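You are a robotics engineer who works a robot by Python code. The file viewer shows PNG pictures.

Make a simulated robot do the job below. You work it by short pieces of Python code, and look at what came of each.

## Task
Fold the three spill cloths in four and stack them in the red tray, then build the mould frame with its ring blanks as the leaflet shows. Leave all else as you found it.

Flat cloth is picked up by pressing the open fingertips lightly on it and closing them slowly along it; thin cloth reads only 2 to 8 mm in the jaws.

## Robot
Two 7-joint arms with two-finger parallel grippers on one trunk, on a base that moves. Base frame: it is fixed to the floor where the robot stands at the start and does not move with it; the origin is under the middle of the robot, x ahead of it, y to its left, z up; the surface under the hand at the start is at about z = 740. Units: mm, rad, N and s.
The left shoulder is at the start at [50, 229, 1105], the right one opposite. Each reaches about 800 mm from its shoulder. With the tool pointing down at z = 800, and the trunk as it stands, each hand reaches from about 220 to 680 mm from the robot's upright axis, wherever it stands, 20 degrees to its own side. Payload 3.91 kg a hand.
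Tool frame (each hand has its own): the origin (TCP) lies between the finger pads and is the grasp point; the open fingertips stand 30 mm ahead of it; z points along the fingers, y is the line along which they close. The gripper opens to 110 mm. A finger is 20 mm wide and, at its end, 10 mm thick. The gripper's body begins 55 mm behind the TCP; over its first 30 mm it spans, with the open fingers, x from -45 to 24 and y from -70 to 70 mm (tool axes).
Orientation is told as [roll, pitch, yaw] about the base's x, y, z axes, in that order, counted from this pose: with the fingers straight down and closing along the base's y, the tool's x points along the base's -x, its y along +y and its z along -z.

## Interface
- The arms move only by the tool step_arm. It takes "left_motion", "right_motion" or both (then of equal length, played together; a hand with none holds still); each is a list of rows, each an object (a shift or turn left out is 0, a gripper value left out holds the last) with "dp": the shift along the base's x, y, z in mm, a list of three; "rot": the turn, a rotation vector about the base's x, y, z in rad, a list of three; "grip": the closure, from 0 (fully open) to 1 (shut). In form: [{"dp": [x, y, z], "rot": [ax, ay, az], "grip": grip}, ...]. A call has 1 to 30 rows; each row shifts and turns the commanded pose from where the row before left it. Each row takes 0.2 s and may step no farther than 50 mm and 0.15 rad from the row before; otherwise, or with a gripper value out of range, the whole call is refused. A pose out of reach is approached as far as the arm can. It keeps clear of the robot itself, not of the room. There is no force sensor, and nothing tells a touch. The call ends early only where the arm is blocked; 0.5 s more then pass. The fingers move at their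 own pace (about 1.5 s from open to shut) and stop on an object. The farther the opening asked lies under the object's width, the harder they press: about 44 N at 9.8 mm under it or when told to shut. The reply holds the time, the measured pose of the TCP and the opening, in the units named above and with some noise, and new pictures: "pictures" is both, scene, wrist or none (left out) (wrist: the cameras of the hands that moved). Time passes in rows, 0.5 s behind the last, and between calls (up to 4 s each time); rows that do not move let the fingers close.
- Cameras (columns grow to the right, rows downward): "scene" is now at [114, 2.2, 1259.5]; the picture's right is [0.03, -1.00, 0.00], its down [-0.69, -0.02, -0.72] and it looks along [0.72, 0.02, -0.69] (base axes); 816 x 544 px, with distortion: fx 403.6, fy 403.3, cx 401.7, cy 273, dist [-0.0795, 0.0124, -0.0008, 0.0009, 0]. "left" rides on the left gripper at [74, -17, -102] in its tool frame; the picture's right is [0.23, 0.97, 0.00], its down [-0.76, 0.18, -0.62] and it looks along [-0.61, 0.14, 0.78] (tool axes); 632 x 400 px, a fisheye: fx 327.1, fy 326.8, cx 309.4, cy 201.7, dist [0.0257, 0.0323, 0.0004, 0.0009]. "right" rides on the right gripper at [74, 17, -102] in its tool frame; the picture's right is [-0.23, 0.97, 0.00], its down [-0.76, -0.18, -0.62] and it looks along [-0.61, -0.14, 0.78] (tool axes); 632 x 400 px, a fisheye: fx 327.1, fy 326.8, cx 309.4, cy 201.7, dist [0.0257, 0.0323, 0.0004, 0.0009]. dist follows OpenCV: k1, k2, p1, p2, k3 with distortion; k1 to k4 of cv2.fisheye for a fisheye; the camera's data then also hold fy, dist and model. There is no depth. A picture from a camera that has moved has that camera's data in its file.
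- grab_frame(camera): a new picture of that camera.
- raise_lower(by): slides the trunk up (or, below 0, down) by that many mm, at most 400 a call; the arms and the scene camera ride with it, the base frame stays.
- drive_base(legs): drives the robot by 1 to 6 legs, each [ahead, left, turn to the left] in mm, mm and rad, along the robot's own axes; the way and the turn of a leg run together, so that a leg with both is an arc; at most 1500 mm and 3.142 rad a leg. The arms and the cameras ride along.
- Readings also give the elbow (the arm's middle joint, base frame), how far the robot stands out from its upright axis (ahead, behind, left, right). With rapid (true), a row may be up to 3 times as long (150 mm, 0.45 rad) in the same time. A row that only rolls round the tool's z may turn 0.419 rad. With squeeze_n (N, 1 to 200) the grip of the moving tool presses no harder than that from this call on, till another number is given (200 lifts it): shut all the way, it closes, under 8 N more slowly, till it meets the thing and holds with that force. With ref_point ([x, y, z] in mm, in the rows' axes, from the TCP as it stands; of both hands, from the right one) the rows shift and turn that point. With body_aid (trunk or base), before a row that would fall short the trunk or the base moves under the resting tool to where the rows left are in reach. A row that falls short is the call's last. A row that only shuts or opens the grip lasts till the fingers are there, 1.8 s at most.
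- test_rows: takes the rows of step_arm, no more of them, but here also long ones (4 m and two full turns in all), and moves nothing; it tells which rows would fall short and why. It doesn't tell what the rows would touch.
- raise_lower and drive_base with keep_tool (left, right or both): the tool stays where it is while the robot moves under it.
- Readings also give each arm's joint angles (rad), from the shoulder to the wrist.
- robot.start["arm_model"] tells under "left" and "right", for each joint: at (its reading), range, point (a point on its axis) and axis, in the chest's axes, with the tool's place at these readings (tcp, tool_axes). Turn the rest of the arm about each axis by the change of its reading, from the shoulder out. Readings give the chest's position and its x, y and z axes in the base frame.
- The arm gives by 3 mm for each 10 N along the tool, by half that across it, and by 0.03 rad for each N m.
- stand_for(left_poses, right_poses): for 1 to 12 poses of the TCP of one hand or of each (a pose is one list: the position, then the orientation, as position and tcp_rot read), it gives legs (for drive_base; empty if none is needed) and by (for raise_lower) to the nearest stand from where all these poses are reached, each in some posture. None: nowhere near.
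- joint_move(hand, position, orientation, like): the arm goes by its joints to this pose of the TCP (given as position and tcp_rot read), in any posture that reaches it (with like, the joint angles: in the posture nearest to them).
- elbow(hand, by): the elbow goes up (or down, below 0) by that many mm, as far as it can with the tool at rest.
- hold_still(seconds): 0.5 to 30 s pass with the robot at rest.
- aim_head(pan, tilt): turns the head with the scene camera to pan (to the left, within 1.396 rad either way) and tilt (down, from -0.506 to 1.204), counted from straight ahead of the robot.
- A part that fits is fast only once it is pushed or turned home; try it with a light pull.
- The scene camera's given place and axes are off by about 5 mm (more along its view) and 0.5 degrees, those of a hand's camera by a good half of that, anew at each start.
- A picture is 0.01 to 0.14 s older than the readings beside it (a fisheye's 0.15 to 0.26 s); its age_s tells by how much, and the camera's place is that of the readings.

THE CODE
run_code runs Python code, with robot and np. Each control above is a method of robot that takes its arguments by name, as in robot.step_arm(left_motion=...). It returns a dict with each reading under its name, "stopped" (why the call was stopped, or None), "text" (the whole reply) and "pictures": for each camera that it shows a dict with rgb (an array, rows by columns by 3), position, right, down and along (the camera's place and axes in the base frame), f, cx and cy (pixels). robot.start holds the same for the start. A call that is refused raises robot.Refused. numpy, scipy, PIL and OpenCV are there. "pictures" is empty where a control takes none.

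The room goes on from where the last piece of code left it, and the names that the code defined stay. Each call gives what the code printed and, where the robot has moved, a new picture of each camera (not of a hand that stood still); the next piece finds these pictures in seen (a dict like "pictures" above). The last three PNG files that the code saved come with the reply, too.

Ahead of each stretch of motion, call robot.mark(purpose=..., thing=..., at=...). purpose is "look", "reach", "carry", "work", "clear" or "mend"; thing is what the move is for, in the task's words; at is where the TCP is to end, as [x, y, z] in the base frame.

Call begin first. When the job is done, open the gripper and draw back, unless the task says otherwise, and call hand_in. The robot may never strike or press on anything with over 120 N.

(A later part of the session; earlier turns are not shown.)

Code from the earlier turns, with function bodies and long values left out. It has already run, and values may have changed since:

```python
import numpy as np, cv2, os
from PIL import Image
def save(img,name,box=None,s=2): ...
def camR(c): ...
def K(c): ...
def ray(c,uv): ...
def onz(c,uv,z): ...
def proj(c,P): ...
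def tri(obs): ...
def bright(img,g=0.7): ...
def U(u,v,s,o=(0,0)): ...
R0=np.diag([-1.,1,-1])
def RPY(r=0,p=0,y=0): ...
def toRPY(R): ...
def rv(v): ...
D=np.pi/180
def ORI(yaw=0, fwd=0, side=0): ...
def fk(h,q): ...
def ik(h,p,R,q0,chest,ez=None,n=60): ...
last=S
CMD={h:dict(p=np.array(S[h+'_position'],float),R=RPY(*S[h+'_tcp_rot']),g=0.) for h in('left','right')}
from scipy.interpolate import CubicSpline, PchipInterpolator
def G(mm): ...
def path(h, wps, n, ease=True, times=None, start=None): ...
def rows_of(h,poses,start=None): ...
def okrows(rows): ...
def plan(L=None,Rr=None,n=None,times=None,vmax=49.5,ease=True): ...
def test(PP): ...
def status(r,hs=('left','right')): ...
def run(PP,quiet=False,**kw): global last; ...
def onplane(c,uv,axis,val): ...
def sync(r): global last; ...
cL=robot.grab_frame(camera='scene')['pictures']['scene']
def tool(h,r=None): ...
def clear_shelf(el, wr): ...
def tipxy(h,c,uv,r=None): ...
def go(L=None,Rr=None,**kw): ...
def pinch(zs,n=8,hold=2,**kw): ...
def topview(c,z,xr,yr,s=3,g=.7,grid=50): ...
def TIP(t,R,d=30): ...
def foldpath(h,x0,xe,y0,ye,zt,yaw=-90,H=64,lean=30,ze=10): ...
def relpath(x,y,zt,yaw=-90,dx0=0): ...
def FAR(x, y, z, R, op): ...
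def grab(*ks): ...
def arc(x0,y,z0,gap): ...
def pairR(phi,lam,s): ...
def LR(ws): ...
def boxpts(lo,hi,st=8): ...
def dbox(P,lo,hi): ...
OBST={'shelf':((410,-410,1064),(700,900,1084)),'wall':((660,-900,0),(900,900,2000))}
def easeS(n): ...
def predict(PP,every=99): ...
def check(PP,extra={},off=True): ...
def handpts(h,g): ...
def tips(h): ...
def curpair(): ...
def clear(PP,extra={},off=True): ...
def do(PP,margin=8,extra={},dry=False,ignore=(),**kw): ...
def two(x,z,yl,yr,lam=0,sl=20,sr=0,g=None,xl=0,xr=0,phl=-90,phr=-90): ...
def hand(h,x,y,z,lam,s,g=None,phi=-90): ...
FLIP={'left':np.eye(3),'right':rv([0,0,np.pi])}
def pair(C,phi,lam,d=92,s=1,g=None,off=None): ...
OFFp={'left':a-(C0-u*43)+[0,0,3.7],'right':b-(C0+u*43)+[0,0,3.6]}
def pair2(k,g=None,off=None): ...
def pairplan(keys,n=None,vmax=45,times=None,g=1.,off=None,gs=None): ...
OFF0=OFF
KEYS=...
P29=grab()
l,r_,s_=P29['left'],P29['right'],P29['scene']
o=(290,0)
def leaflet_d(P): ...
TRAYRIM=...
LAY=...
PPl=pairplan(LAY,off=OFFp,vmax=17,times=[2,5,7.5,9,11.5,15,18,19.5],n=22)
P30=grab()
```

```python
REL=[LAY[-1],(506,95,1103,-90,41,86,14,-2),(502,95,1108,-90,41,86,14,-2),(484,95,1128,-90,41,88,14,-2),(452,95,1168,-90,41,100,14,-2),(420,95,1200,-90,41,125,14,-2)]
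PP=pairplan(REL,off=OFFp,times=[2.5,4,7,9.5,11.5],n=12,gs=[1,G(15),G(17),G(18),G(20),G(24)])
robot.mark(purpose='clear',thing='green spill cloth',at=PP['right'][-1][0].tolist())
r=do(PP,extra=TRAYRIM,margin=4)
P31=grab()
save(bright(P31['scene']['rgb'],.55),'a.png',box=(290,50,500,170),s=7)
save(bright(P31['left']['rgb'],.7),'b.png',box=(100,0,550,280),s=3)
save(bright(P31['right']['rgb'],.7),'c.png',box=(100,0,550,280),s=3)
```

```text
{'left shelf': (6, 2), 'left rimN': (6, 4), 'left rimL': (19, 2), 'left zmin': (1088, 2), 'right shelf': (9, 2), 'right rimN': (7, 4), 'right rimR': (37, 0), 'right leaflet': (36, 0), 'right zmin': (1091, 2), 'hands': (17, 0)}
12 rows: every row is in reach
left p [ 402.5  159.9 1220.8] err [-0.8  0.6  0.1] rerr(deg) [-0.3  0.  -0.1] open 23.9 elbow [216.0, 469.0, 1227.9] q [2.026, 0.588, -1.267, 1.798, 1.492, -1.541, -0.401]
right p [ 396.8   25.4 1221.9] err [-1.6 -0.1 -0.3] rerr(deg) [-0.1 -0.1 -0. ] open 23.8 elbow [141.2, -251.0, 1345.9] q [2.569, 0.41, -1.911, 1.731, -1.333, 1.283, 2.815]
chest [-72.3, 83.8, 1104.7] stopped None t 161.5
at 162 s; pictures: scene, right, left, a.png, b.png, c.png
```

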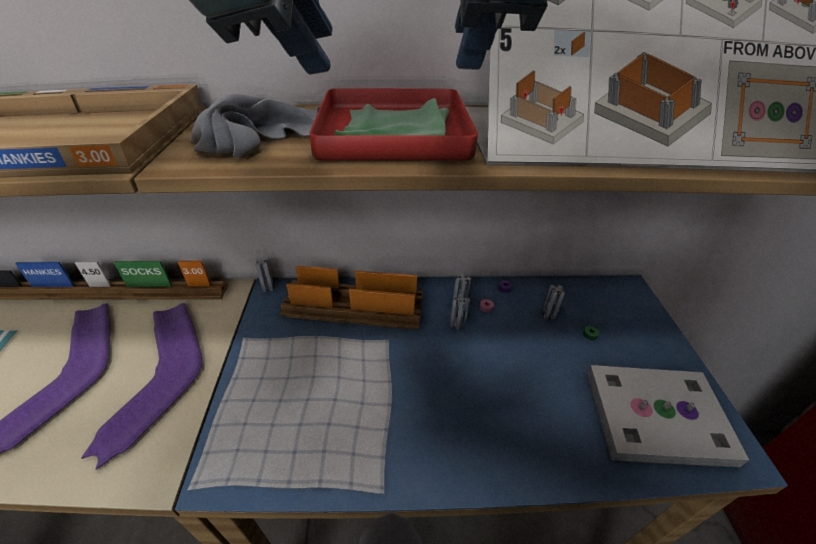

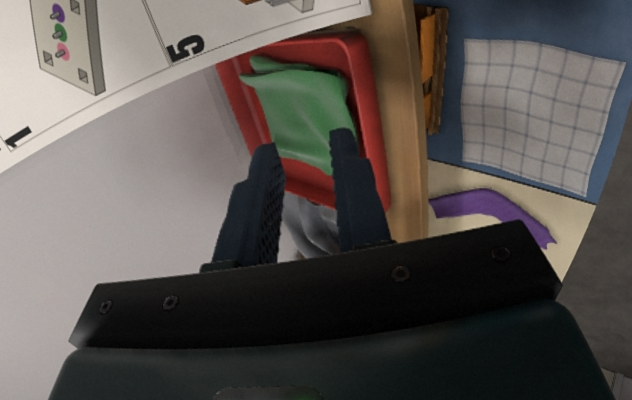

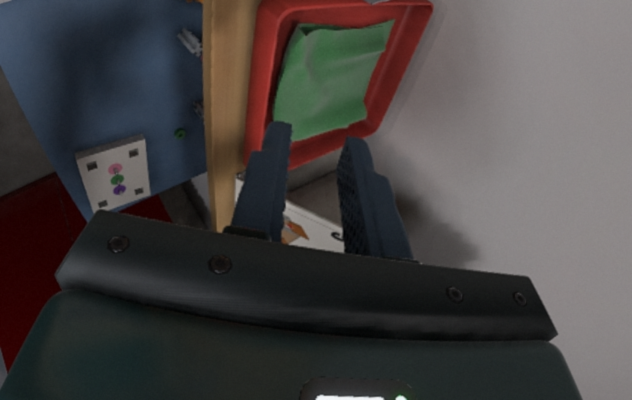

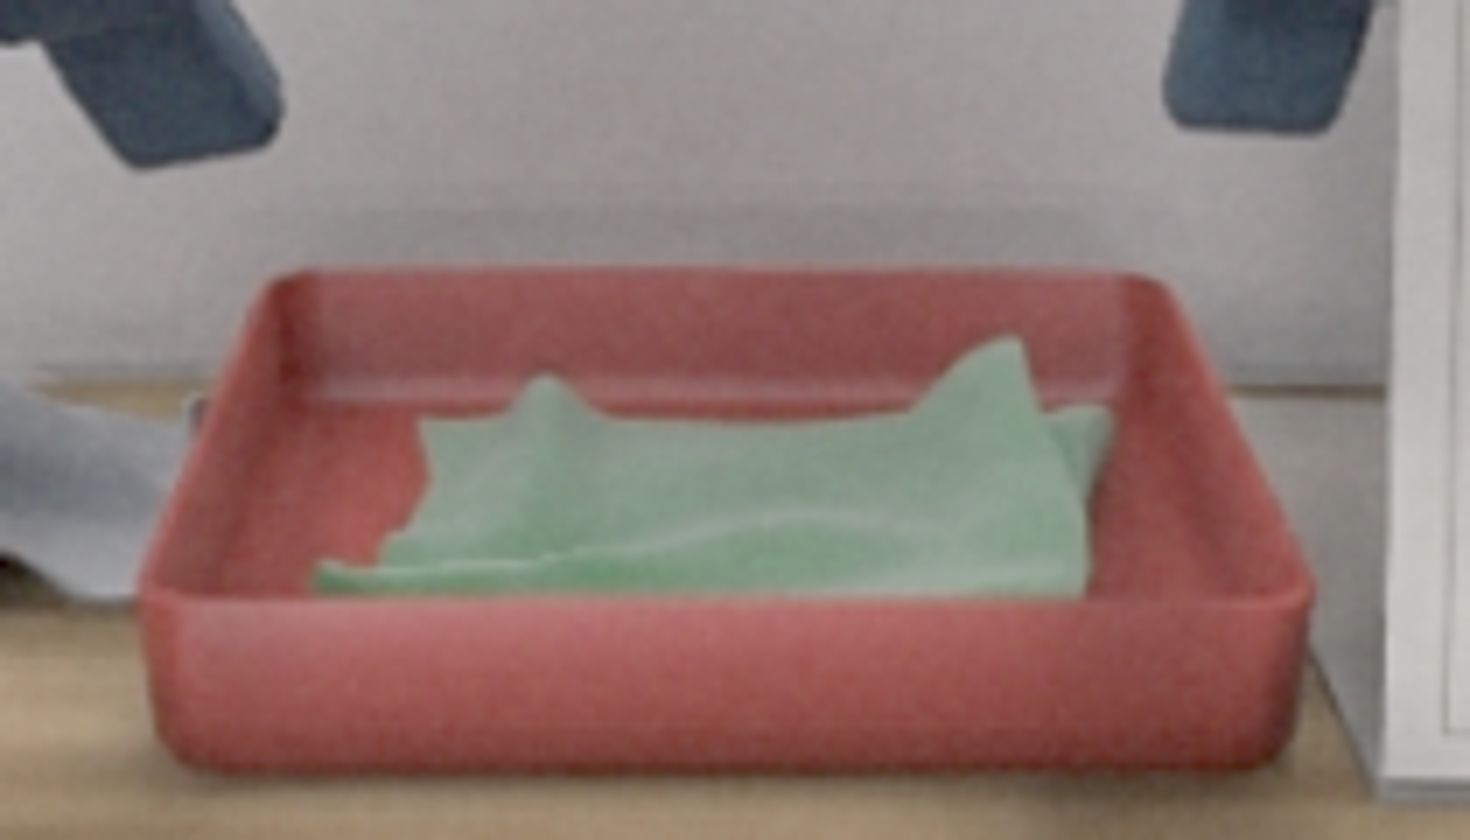

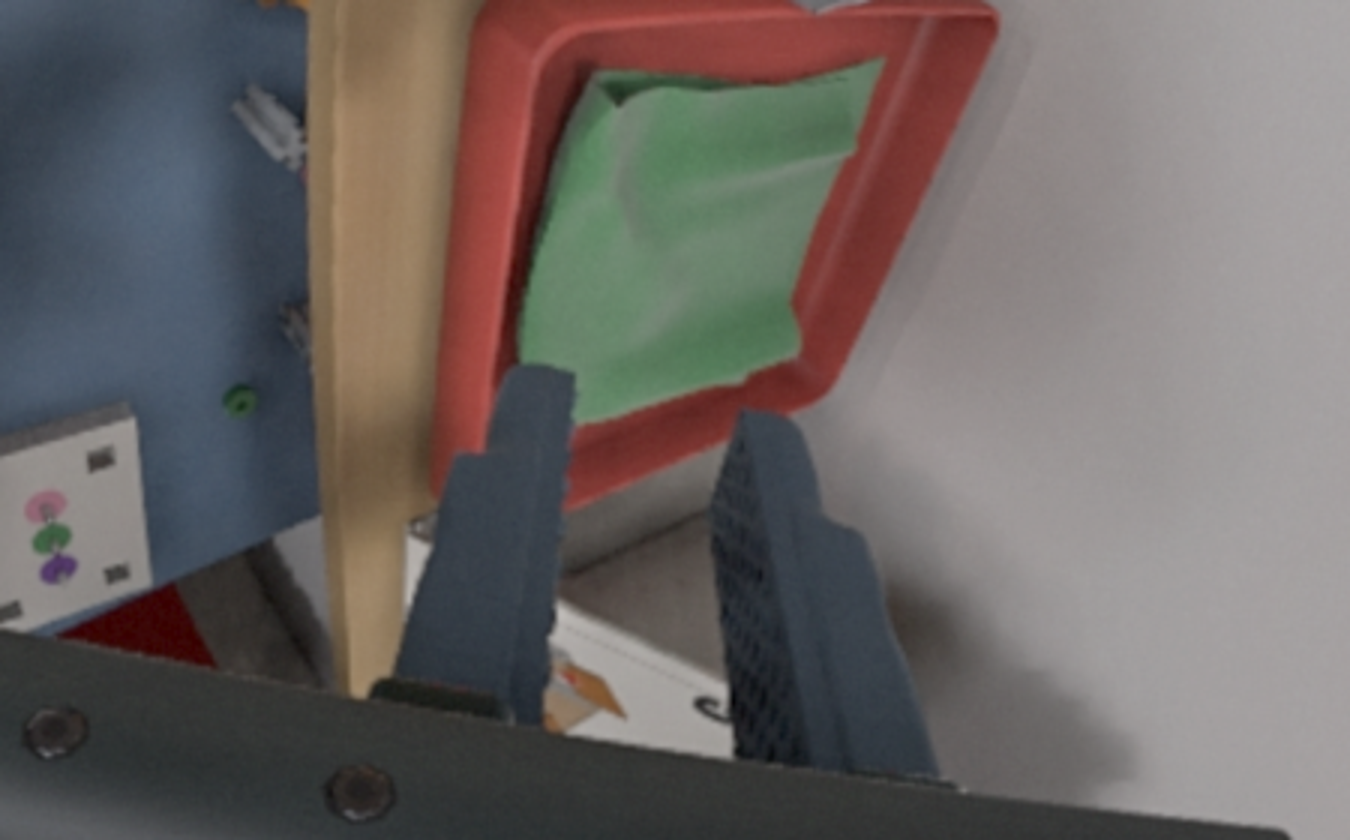

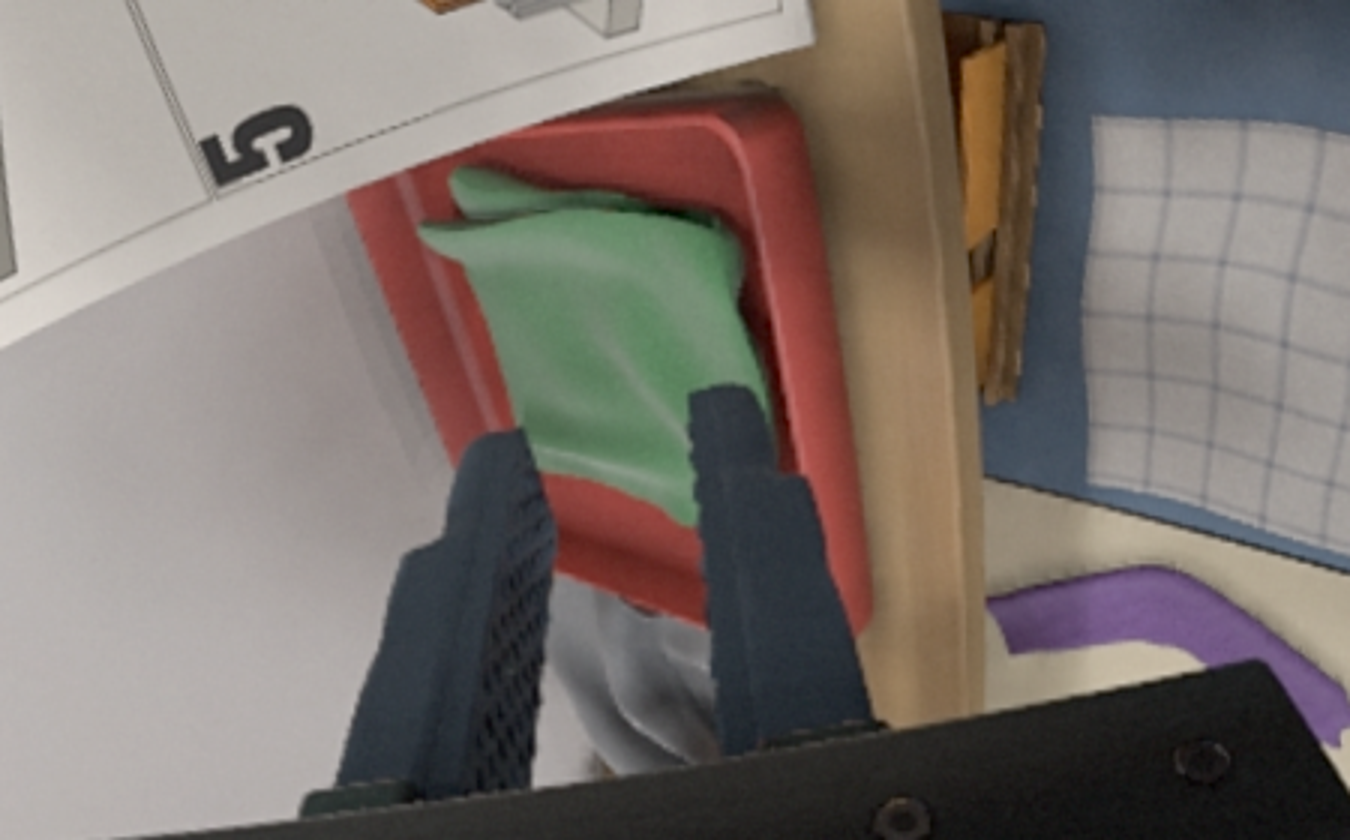

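```python
Image.fromarray(topview(P31['scene'],741,(220,520),(70,390),s=3,grid=25,g=.7)).save('a.png')
Image.fromarray(topview(P31['left'],1088,(450,650),(-10,190),s=4,grid=25,g=.7)).save('b.png')
OFF=OFF0
def H(h,x,y,z,lam=0,s=0,g=None,phi=-90):
    R=pairR(phi,lam,s)@FLIP[h]; return (TIP([x,y,z],R),R,g)
L=[H('left',345,205,1150,36,10,G(28)),H('left',315,290,980,20,4),H('left',335,335,830,8,0,G(32)),H('left',368,338,765,0,0)]
Rr=[H('right',345,35,1150,36,0,G(28)),H('right',315,75,980,20,0),H('right',335,105,830,8,0,G(32)),H('right',365,108,765,0,0)]
PP=plan(L=L,Rr=Rr,vmax=46)
do(PP,dry=True);predict(PP,4)
```

```text
{'left zmin': (764, 14), 'right zmin': (765, 14), 'right forearm': (36, 14)}
15 rows: every row is in reach
left 3 [ 325.   215.8 1166.5] e0 elb [ 180.6  524.3 1207.8] wr [ 217.   247.6 1319.5] shelf 198 [2.01, 0.81, -1.24, 2.14, 1.62, -1.65, -0.25]
left 7 [ 304.8  289.4 1015.5] e0 elb [ 133.9  579.6 1135.5] wr [ 238.   303.5 1192.8] shelf 160 [1.74, 1.1, -1.4, 2.34, 1.54, -1.56, -0.34]
left 11 [331.3 335.1 858. ] e0 elb [ 135.1  579.9 1084.5] wr [ 305.5  335.2 1046.3] shelf 64 [1.45, 1.1, -1.64, 2.12, 1.31, -1.38, -0.52]
left 14 [368. 338. 795.] e0 elb [ 171.   552.1 1061.2] wr [368.  338.1 985. ] shelf 49 [1.36, 0.94, -1.68, 1.81, 1.38, -1.33, -0.68]
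left forearm-shelf room 47
right 3 [ 322.6   38.4 1158.9] e0 elb [ 109.1 -237.5 1370.7] wr [ 215.1   38.5 1315.6] shelf 259 [2.71, 0.36, -2.01, 1.99, -1.17, 1.19, 3.0]
right 7 [ 304.8   75.8 1004.7] e0 elb [ 124.8 -122.8 1377.4] wr [ 240.7   75.8 1183.6] shelf 153 [2.69, -0.03, -2.32, 2.04, -0.91, 0.7, 3.0]
right 11 [332.3 105.3 854.9] e0 elb [ 223.2  -64.  1277. ] wr [ 307.5  105.4 1043.3] shelf 63 [2.24, -0.22, -2.48, 1.76, -0.91, 0.59, 2.93]
right 14 [365. 108. 795.] e0 elb [ 264.9  -75.9 1200.8] wr [365. 108. 985.] shelf 36 [1.95, -0.19, -2.5, 1.48, -0.86, 0.73, 2.72]
right forearm-shelf room 36
at 162 s; pictures: scene, a.png, b.png
```

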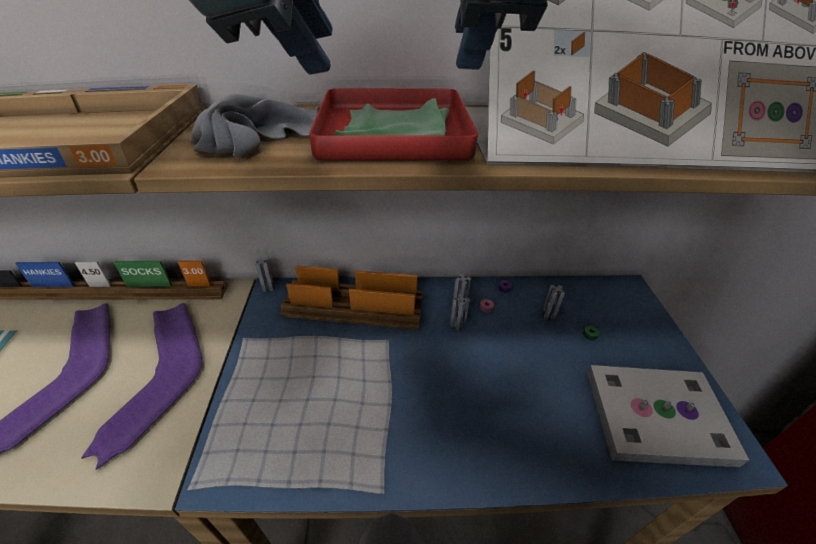

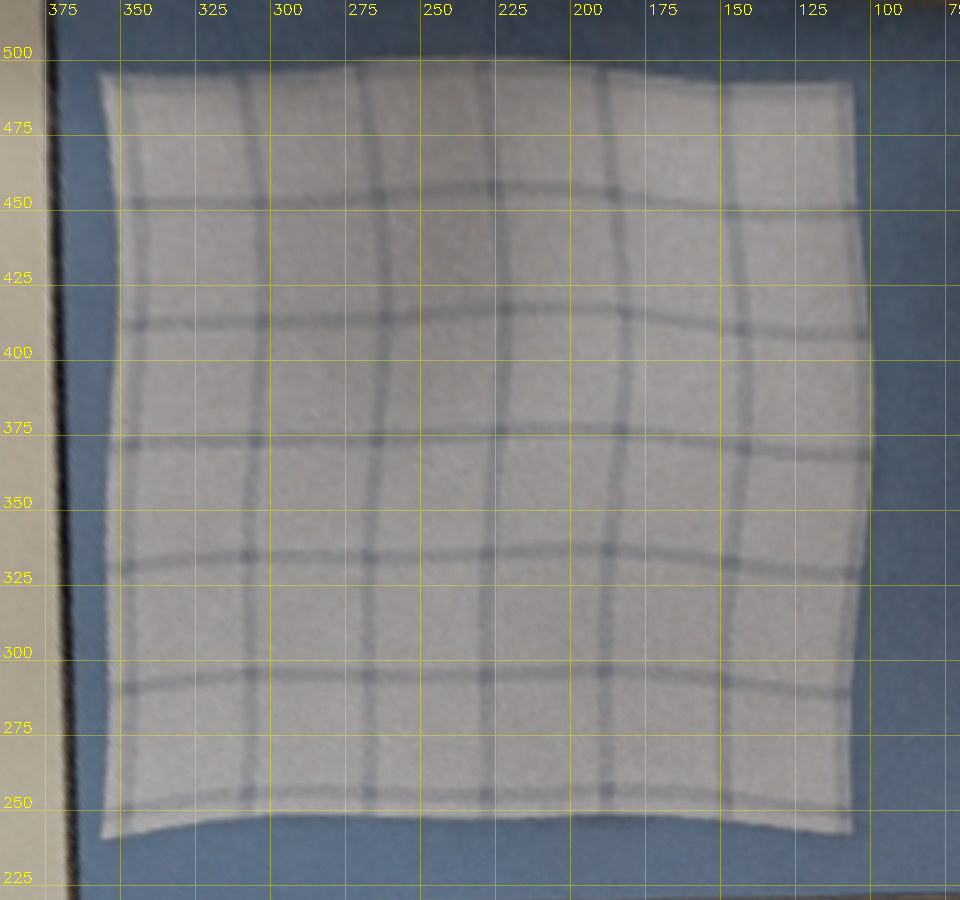

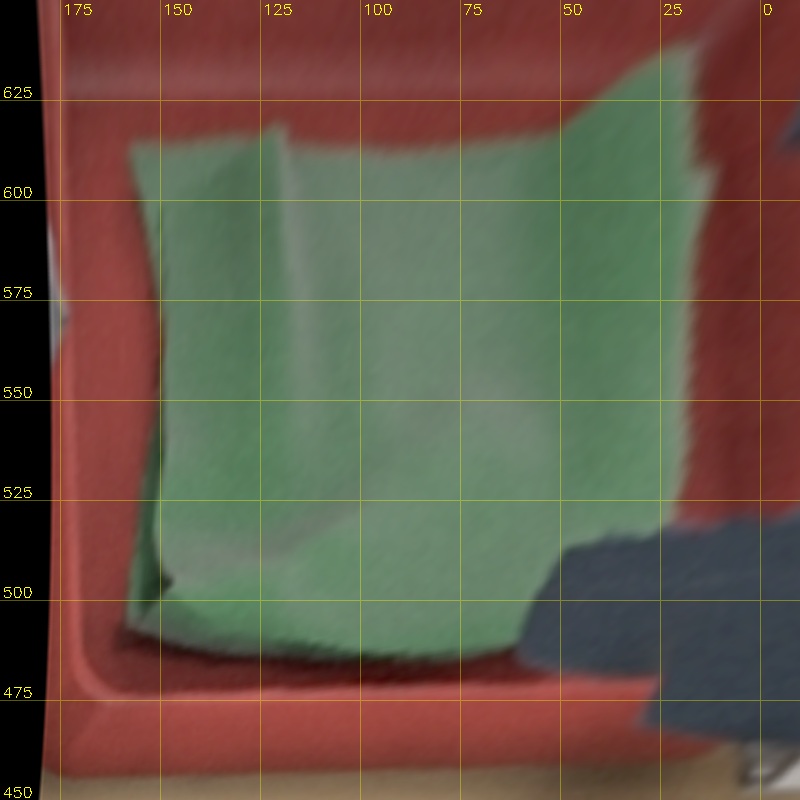

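```python
def O(yaw,fwd=0,side=0): return rv([0,-fwd*D,0])@rv([side*D,0,0])@rv([0,0,yaw*D])@R0
YAW={'left':-90.,'right':-270.}
def curkey(h):
    R=CMD[h]['R']; z=R[:,2]; side=np.arcsin(z[1])/D; fwd=np.arctan2(z[0],-z[2])/D
    M=(rv([0,-fwd*D,0])@rv([side*D,0,0])).T@R@R0.T; yaw=np.arctan2(M[1,0],M[0,0])/D
    # unwrap with the wrist joint
    q7=last[h+'_joint angles'][6]; guess=(q7-1.2)/D if h=='left' else -(q7+1.9)/D
    yaw+=360*np.round((guess-yaw)/360)
    return [*tips(h),yaw,fwd,side,110*(1-CMD[h]['g'])]
def keyplan(L=None,Rr=None,times=None,n=None,vmax=46,d=30):
    # keys: fingertip x,y,z, yaw, fwd, side, opening (None = keep)
    W={}
    for h,ks in(('left',L),('right',Rr)):
        if not ks: continue
        k0=curkey(h); k0[:3]=CMD[h]['p']+CMD[h]['R'][:,2]*d; A=[k0]
        for k in ks:
            k=list(k)+[None]*(7-len(k)); A.append([a if b is None else b for a,b in zip(A[-1],k)])
        W[h]=np.array(A,float)
    def seg(A): return np.maximum(np.maximum(np.linalg.norm(np.diff(A[:,:3],axis=0),axis=1)/vmax,np.linalg.norm(np.diff(A[:,3:6],axis=0),axis=1)/7.6),np.maximum(np.abs(np.diff(A[:,6]))/16,.3))
    T={h:np.r_[0,np.cumsum(seg(A))] if times is None else np.r_[0,times] for h,A in W.items()}
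    n0=max(2,int(np.ceil(max(t[-1] for t in T.values()))))
    for k in([n] if n else range(n0,120)):
        PP={}
        for h,A in W.items():
            X=PchipInterpolator(T[h]/T[h][-1],A)(easeS(k)); PP[h]=[]
            for x in X:
                R=O(*x[3:6]); PP[h].append((x[:3]-R[:,2]*d,R,G(x[6])))
        if n or all(okrows(rows_of(h,PP[h])) for h in PP): break
    return PP
print(curkey('left'),curkey('right'))
PP=keyplan(L=[(350,205,1150,-90,34,-10,28),(315,290,990,-90,18,-4),(335,335,840,-90,8,0,32),(371,338,766,-90,0,0)],
           Rr=[(345,25,1185,-250,36,0,28),(285,50,1060,-195,22,0),(280,80,930,-140,12,0),(325,103,820,-102,5,0,32),(365,105,766,-90,0,0)])
robot.mark(purpose='reach',thing='white spill cloth',at=[365,105,770])
r=do(PP)
P32=grab()
Image.fromarray(topview(P32['left'],742,(220,520),(250,390),s=4,grid=10,g=.7)).save('a.png')
Image.fromarray(topview(P32['right'],741,(220,520),(60,200),s=4,grid=10,g=.7)).save('b.png')
```

```text
[np.float64(422.3952541611725), np.float64(152.00047162900262), np.float64(1198.7), np.float64(-90.0), np.float64(40.99999999999999), np.float64(-13.99999999999999), 23.999999999999996] [np.float64(418.1047458388276), np.float64(26.49952837099739), np.float64(1199.6), np.float64(-270.0), np.float64(40.99999999999999), np.float64(2.000000000000008), 23.999999999999996]
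{'left zmin': (765, 24), 'right zmin': (766, 24)}
25 rows: every row is in reach
left p [370.8 337.9 795.8] err [-0.2 -0.1 -0.2] rerr(deg) [ 0.1 -0.1 -0.2] open 31.9 elbow [173.1, 551.2, 1064.1] q [1.377, 0.935, -1.702, 1.798, 1.386, -1.319, -0.681]
right p [363.8 104.5 794.7] err [-1.2 -0.5 -1.3] rerr(deg) [ 0.   0.2 -0.1] open 31.7 elbow [288.0, -157.0, 1113.1] q [1.625, 0.096, -2.03, 1.489, -1.468, 1.124, -0.213]
chest [-72.4, 83.9, 1105.1] stopped None t 167.0
at 167 s; pictures: scene, right, left, a.png, b.png
```

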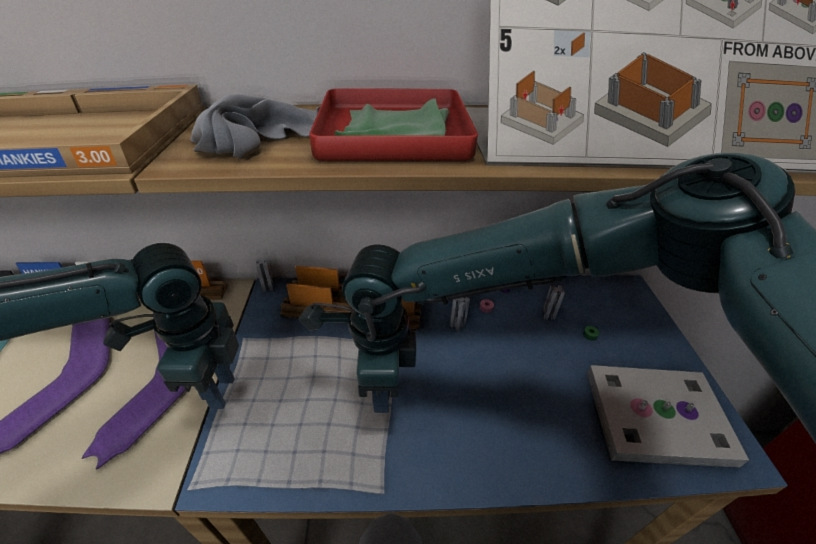

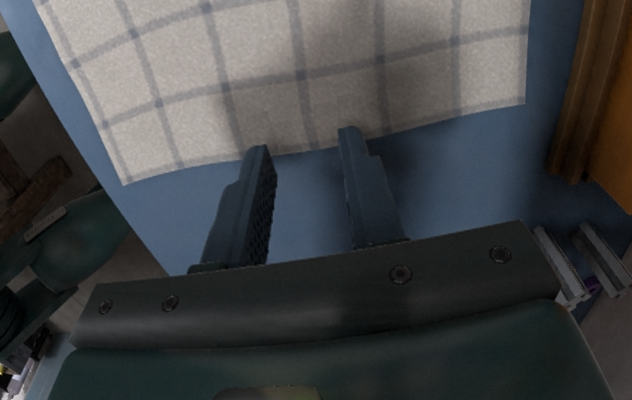

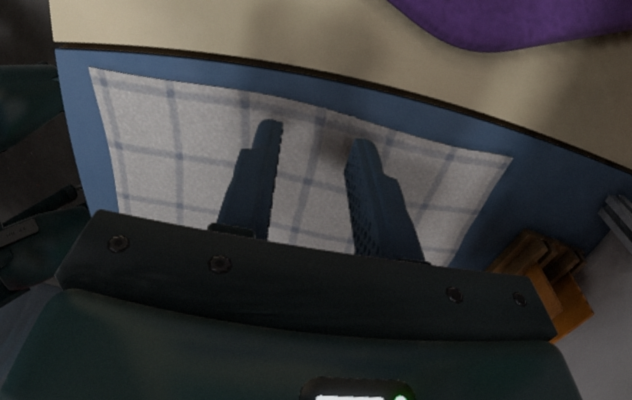

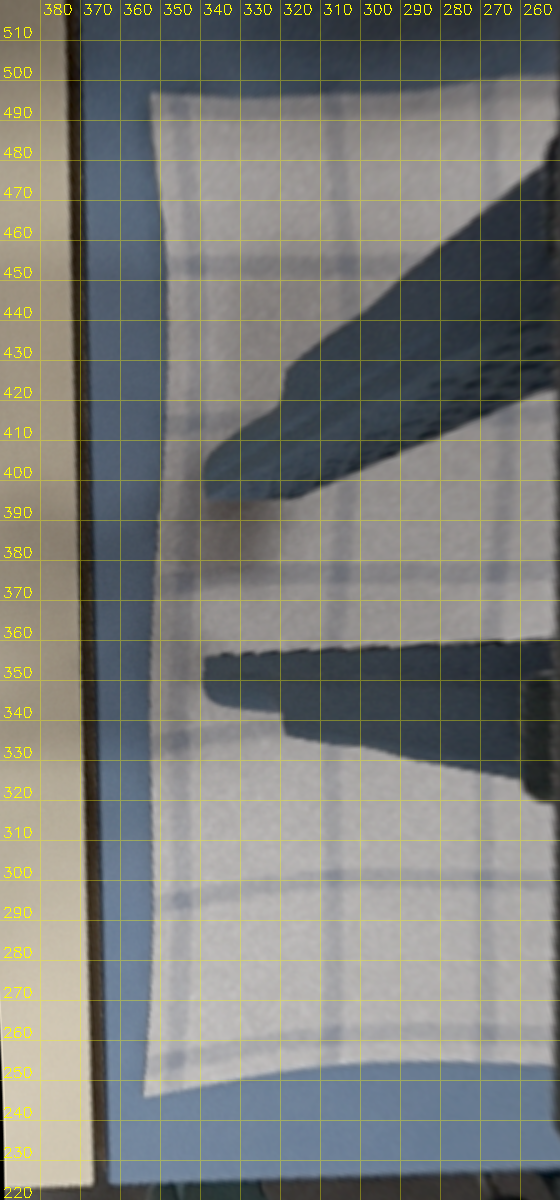

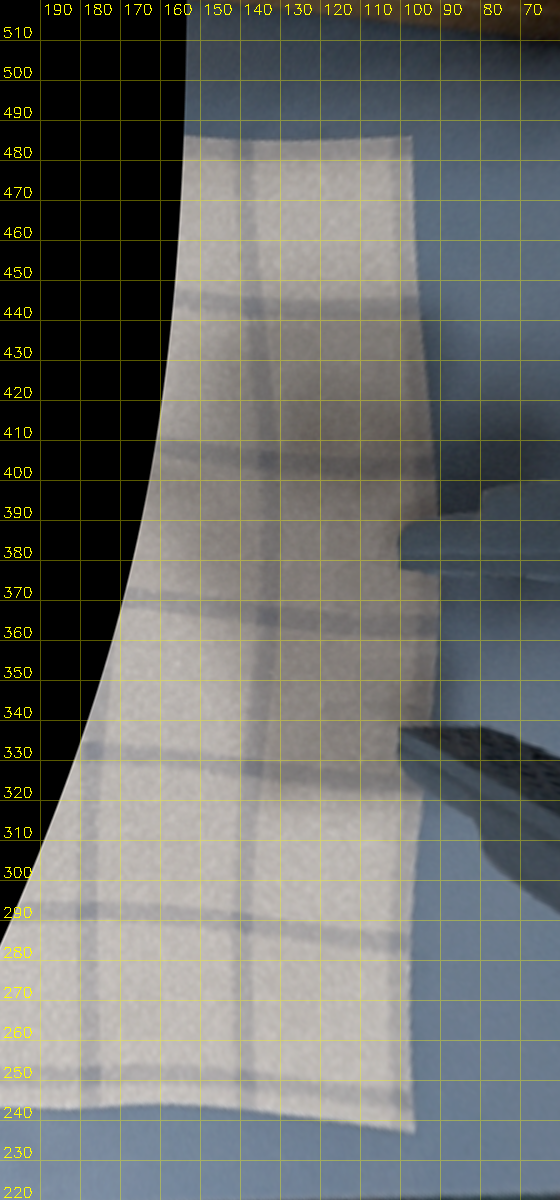

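```python
print(CMD['left']['p'],CMD['right']['p'],last['clock'])
PP=keyplan(L=[(372.5,336,752),(372.5,336,740)],Rr=[(366.5,106.5,751),(366.5,106.5,738.5)],times=[1,2],n=4)
r=do(PP)
```

```text
[371. 338. 796.] [365. 105. 796.] 167.0
{'left zmin': (739, 3), 'right zmin': (738, 3)}
4 rows: every row is in reach
left p [372.2 336.5 771.5] err [-0.3  0.5  1.5] rerr(deg) [ 0.2 -0.3 -0.2] open 31.9 elbow [176.9, 545.9, 1053.0] q [1.328, 0.909, -1.714, 1.756, 1.349, -1.272, -0.682]
right p [365.5 106.3 770.5] err [-1.  -0.2  2. ] rerr(deg) [ 0.   0.1 -0.1] open 31.7 elbow [288.0, -150.0, 1097.0] q [1.573, 0.072, -2.053, 1.438, -1.497, 1.094, -0.222]
chest [-73.0, 83.8, 1105.2] stopped None t 168.0
at 168 s; pictures: scene, right, left
```

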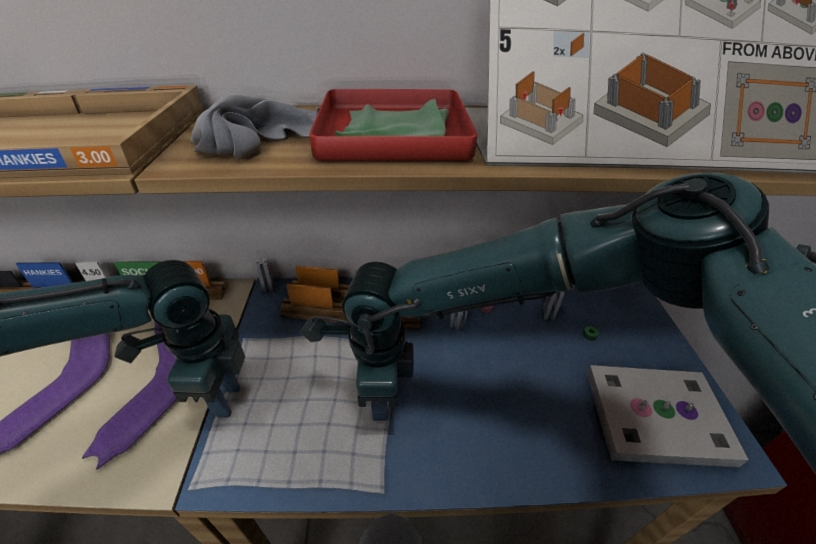

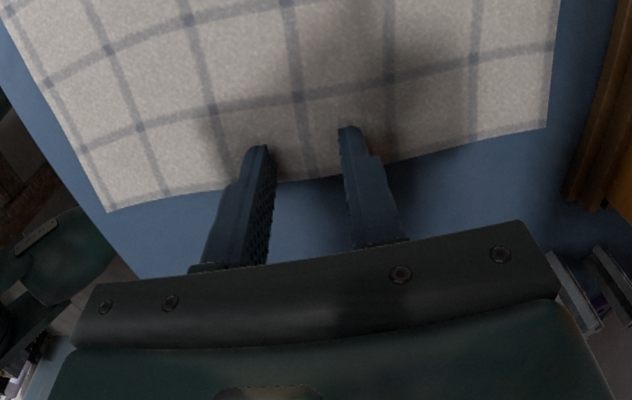

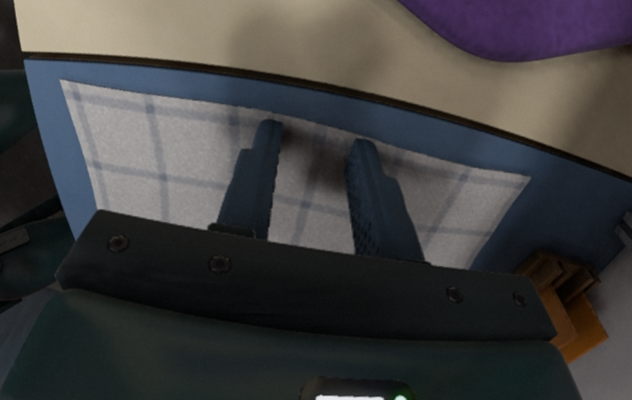

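```python
robot.mark(purpose='work',thing='white spill cloth',at=CMD['right']['p'].tolist())
r=pinch({'left':CMD['left']['p'][2]-.7,'right':CMD['right']['p'][2]-.3},n=6,hold=1)
P33=grab()
Image.fromarray(topview(P33['left'],741,(220,520),(250,390),s=4,grid=10,g=.7)).save('a.png')
Image.fromarray(topview(P33['right'],740,(220,520),(60,200),s=4,grid=10,g=.7)).save('b.png')
```

```text
left p [372.4 335.9 771.2] err [-0.1 -0.1  1.9] rerr(deg) [ 0.1 -0.3 -0. ] open 2.2 elbow [176.9, 545.1, 1052.1] q [1.326, 0.909, -1.71, 1.756, 1.349, -1.274, -0.679]
right p [365.2 107.  770.4] err [-1.3  0.5  2.2] rerr(deg) [-0.  -0.1 -0. ] open 2.2 elbow [288.0, -149.0, 1097.0] q [1.574, 0.072, -2.054, 1.442, -1.503, 1.093, -0.218]
chest [-73.0, 83.9, 1105.0] stopped None t 180.8
at 181 s; pictures: scene, right, left, a.png, b.png
```

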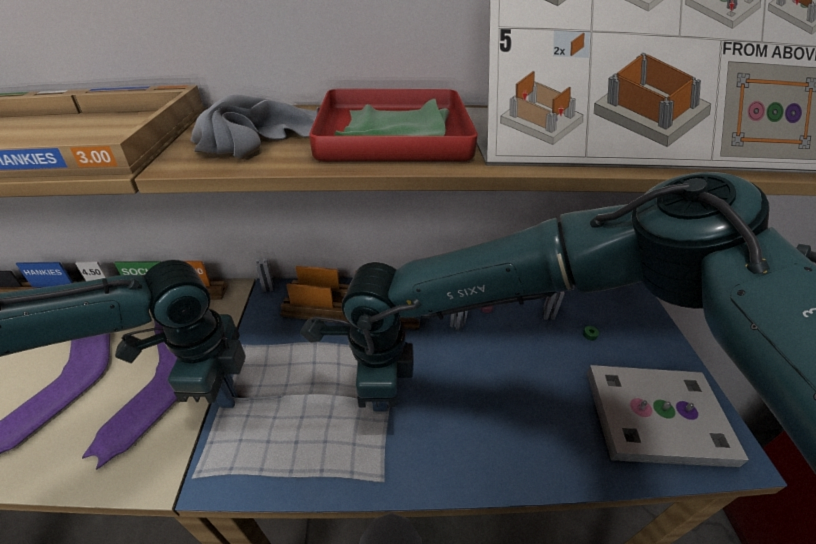

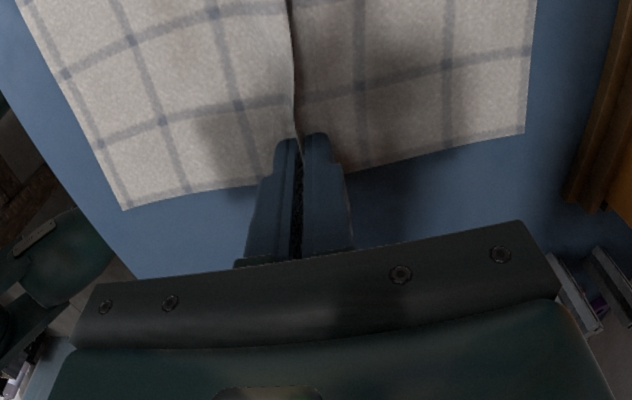

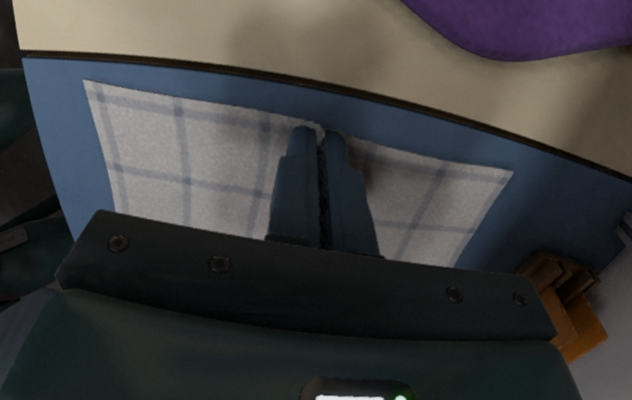

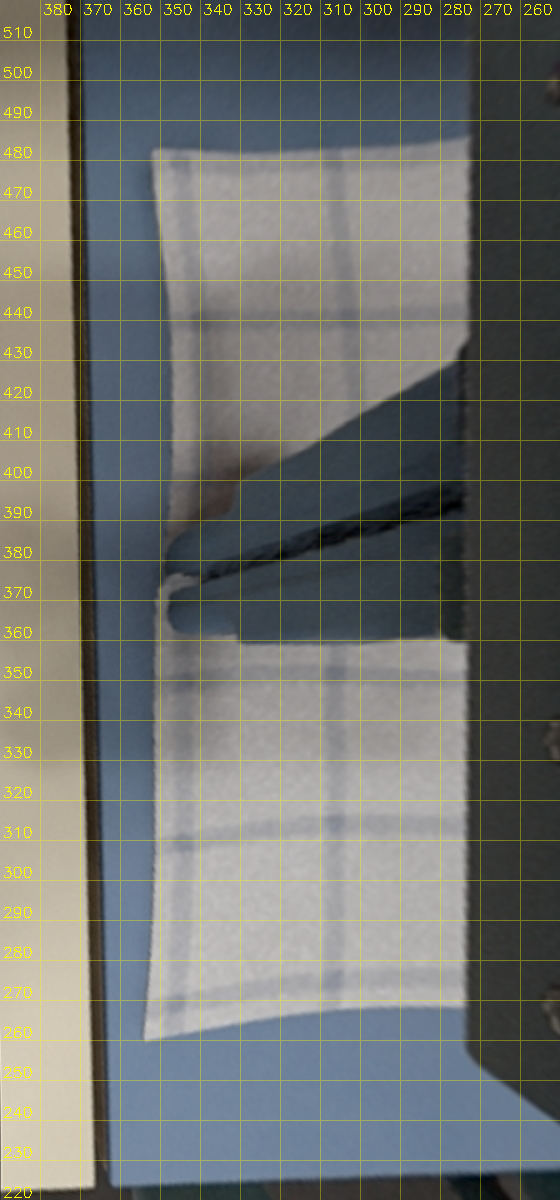

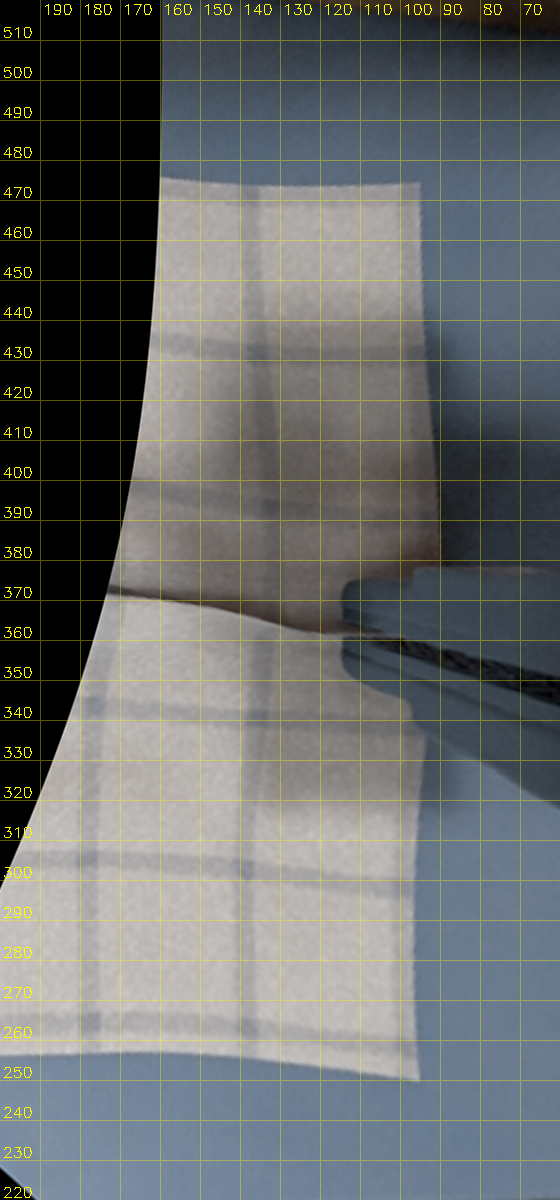

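```python
def halfpath(x0,y,z0,yaw=-90):
    return [(x0+5,y,z0+42,yaw,17,0),(x0+20,y,z0+92,yaw,33,0),(x0+40,y,z0+126,yaw,42,0),(x0+44,y,z0+116,yaw,42,0),(x0+16,y,z0+92,yaw,41,0),(x0-32,y,z0+52,yaw,38,0),(x0-74,y,z0+21,yaw,36,0),(x0-90,y,z0+11,yaw,35,0)]
PP=keyplan(L=halfpath(372.5,335.5,741.5),Rr=halfpath(366.5,107.5,740.5),times=[3,6,8.5,10,12,15.5,18.5,20.5],n=23)
r=do(PP)
P34=grab()
Image.fromarray(topview(P34['scene'],742,(220,440),(70,390),s=4,grid=25,g=.7)).save('a.png')
save(bright(P34['left']['rgb'],.7),'b.png',box=(200,40,560,260),s=4)
save(bright(P34['right']['rgb'],.7),'c.png',box=(200,0,560,220),s=4)
```

```text
{'left zmin': (741, 0), 'right zmin': (741, 0)}
23 rows: every row is in reach
left p [265.3 335.3 777.6] err [ 0.  -0.2  0.5] rerr(deg) [ 0.2 -0.3 -0.1] open 2.2 elbow [76.0, 602.0, 1046.1] q [1.079, 1.255, -1.873, 2.433, 0.192, -1.157, 0.012]
right p [258.5 106.9 776.1] err [-0.8 -0.6  0. ] rerr(deg) [-0.1 -0.   0.1] open 2.2 elbow [282.9, -88.1, 1118.1] q [1.653, -0.136, -2.257, 2.047, -2.325, 1.361, 0.883]
chest [-72.2, 83.7, 1105.3] stopped None t 185.7
at 186 s; pictures: scene, right, left, a.png, b.png, c.png
```

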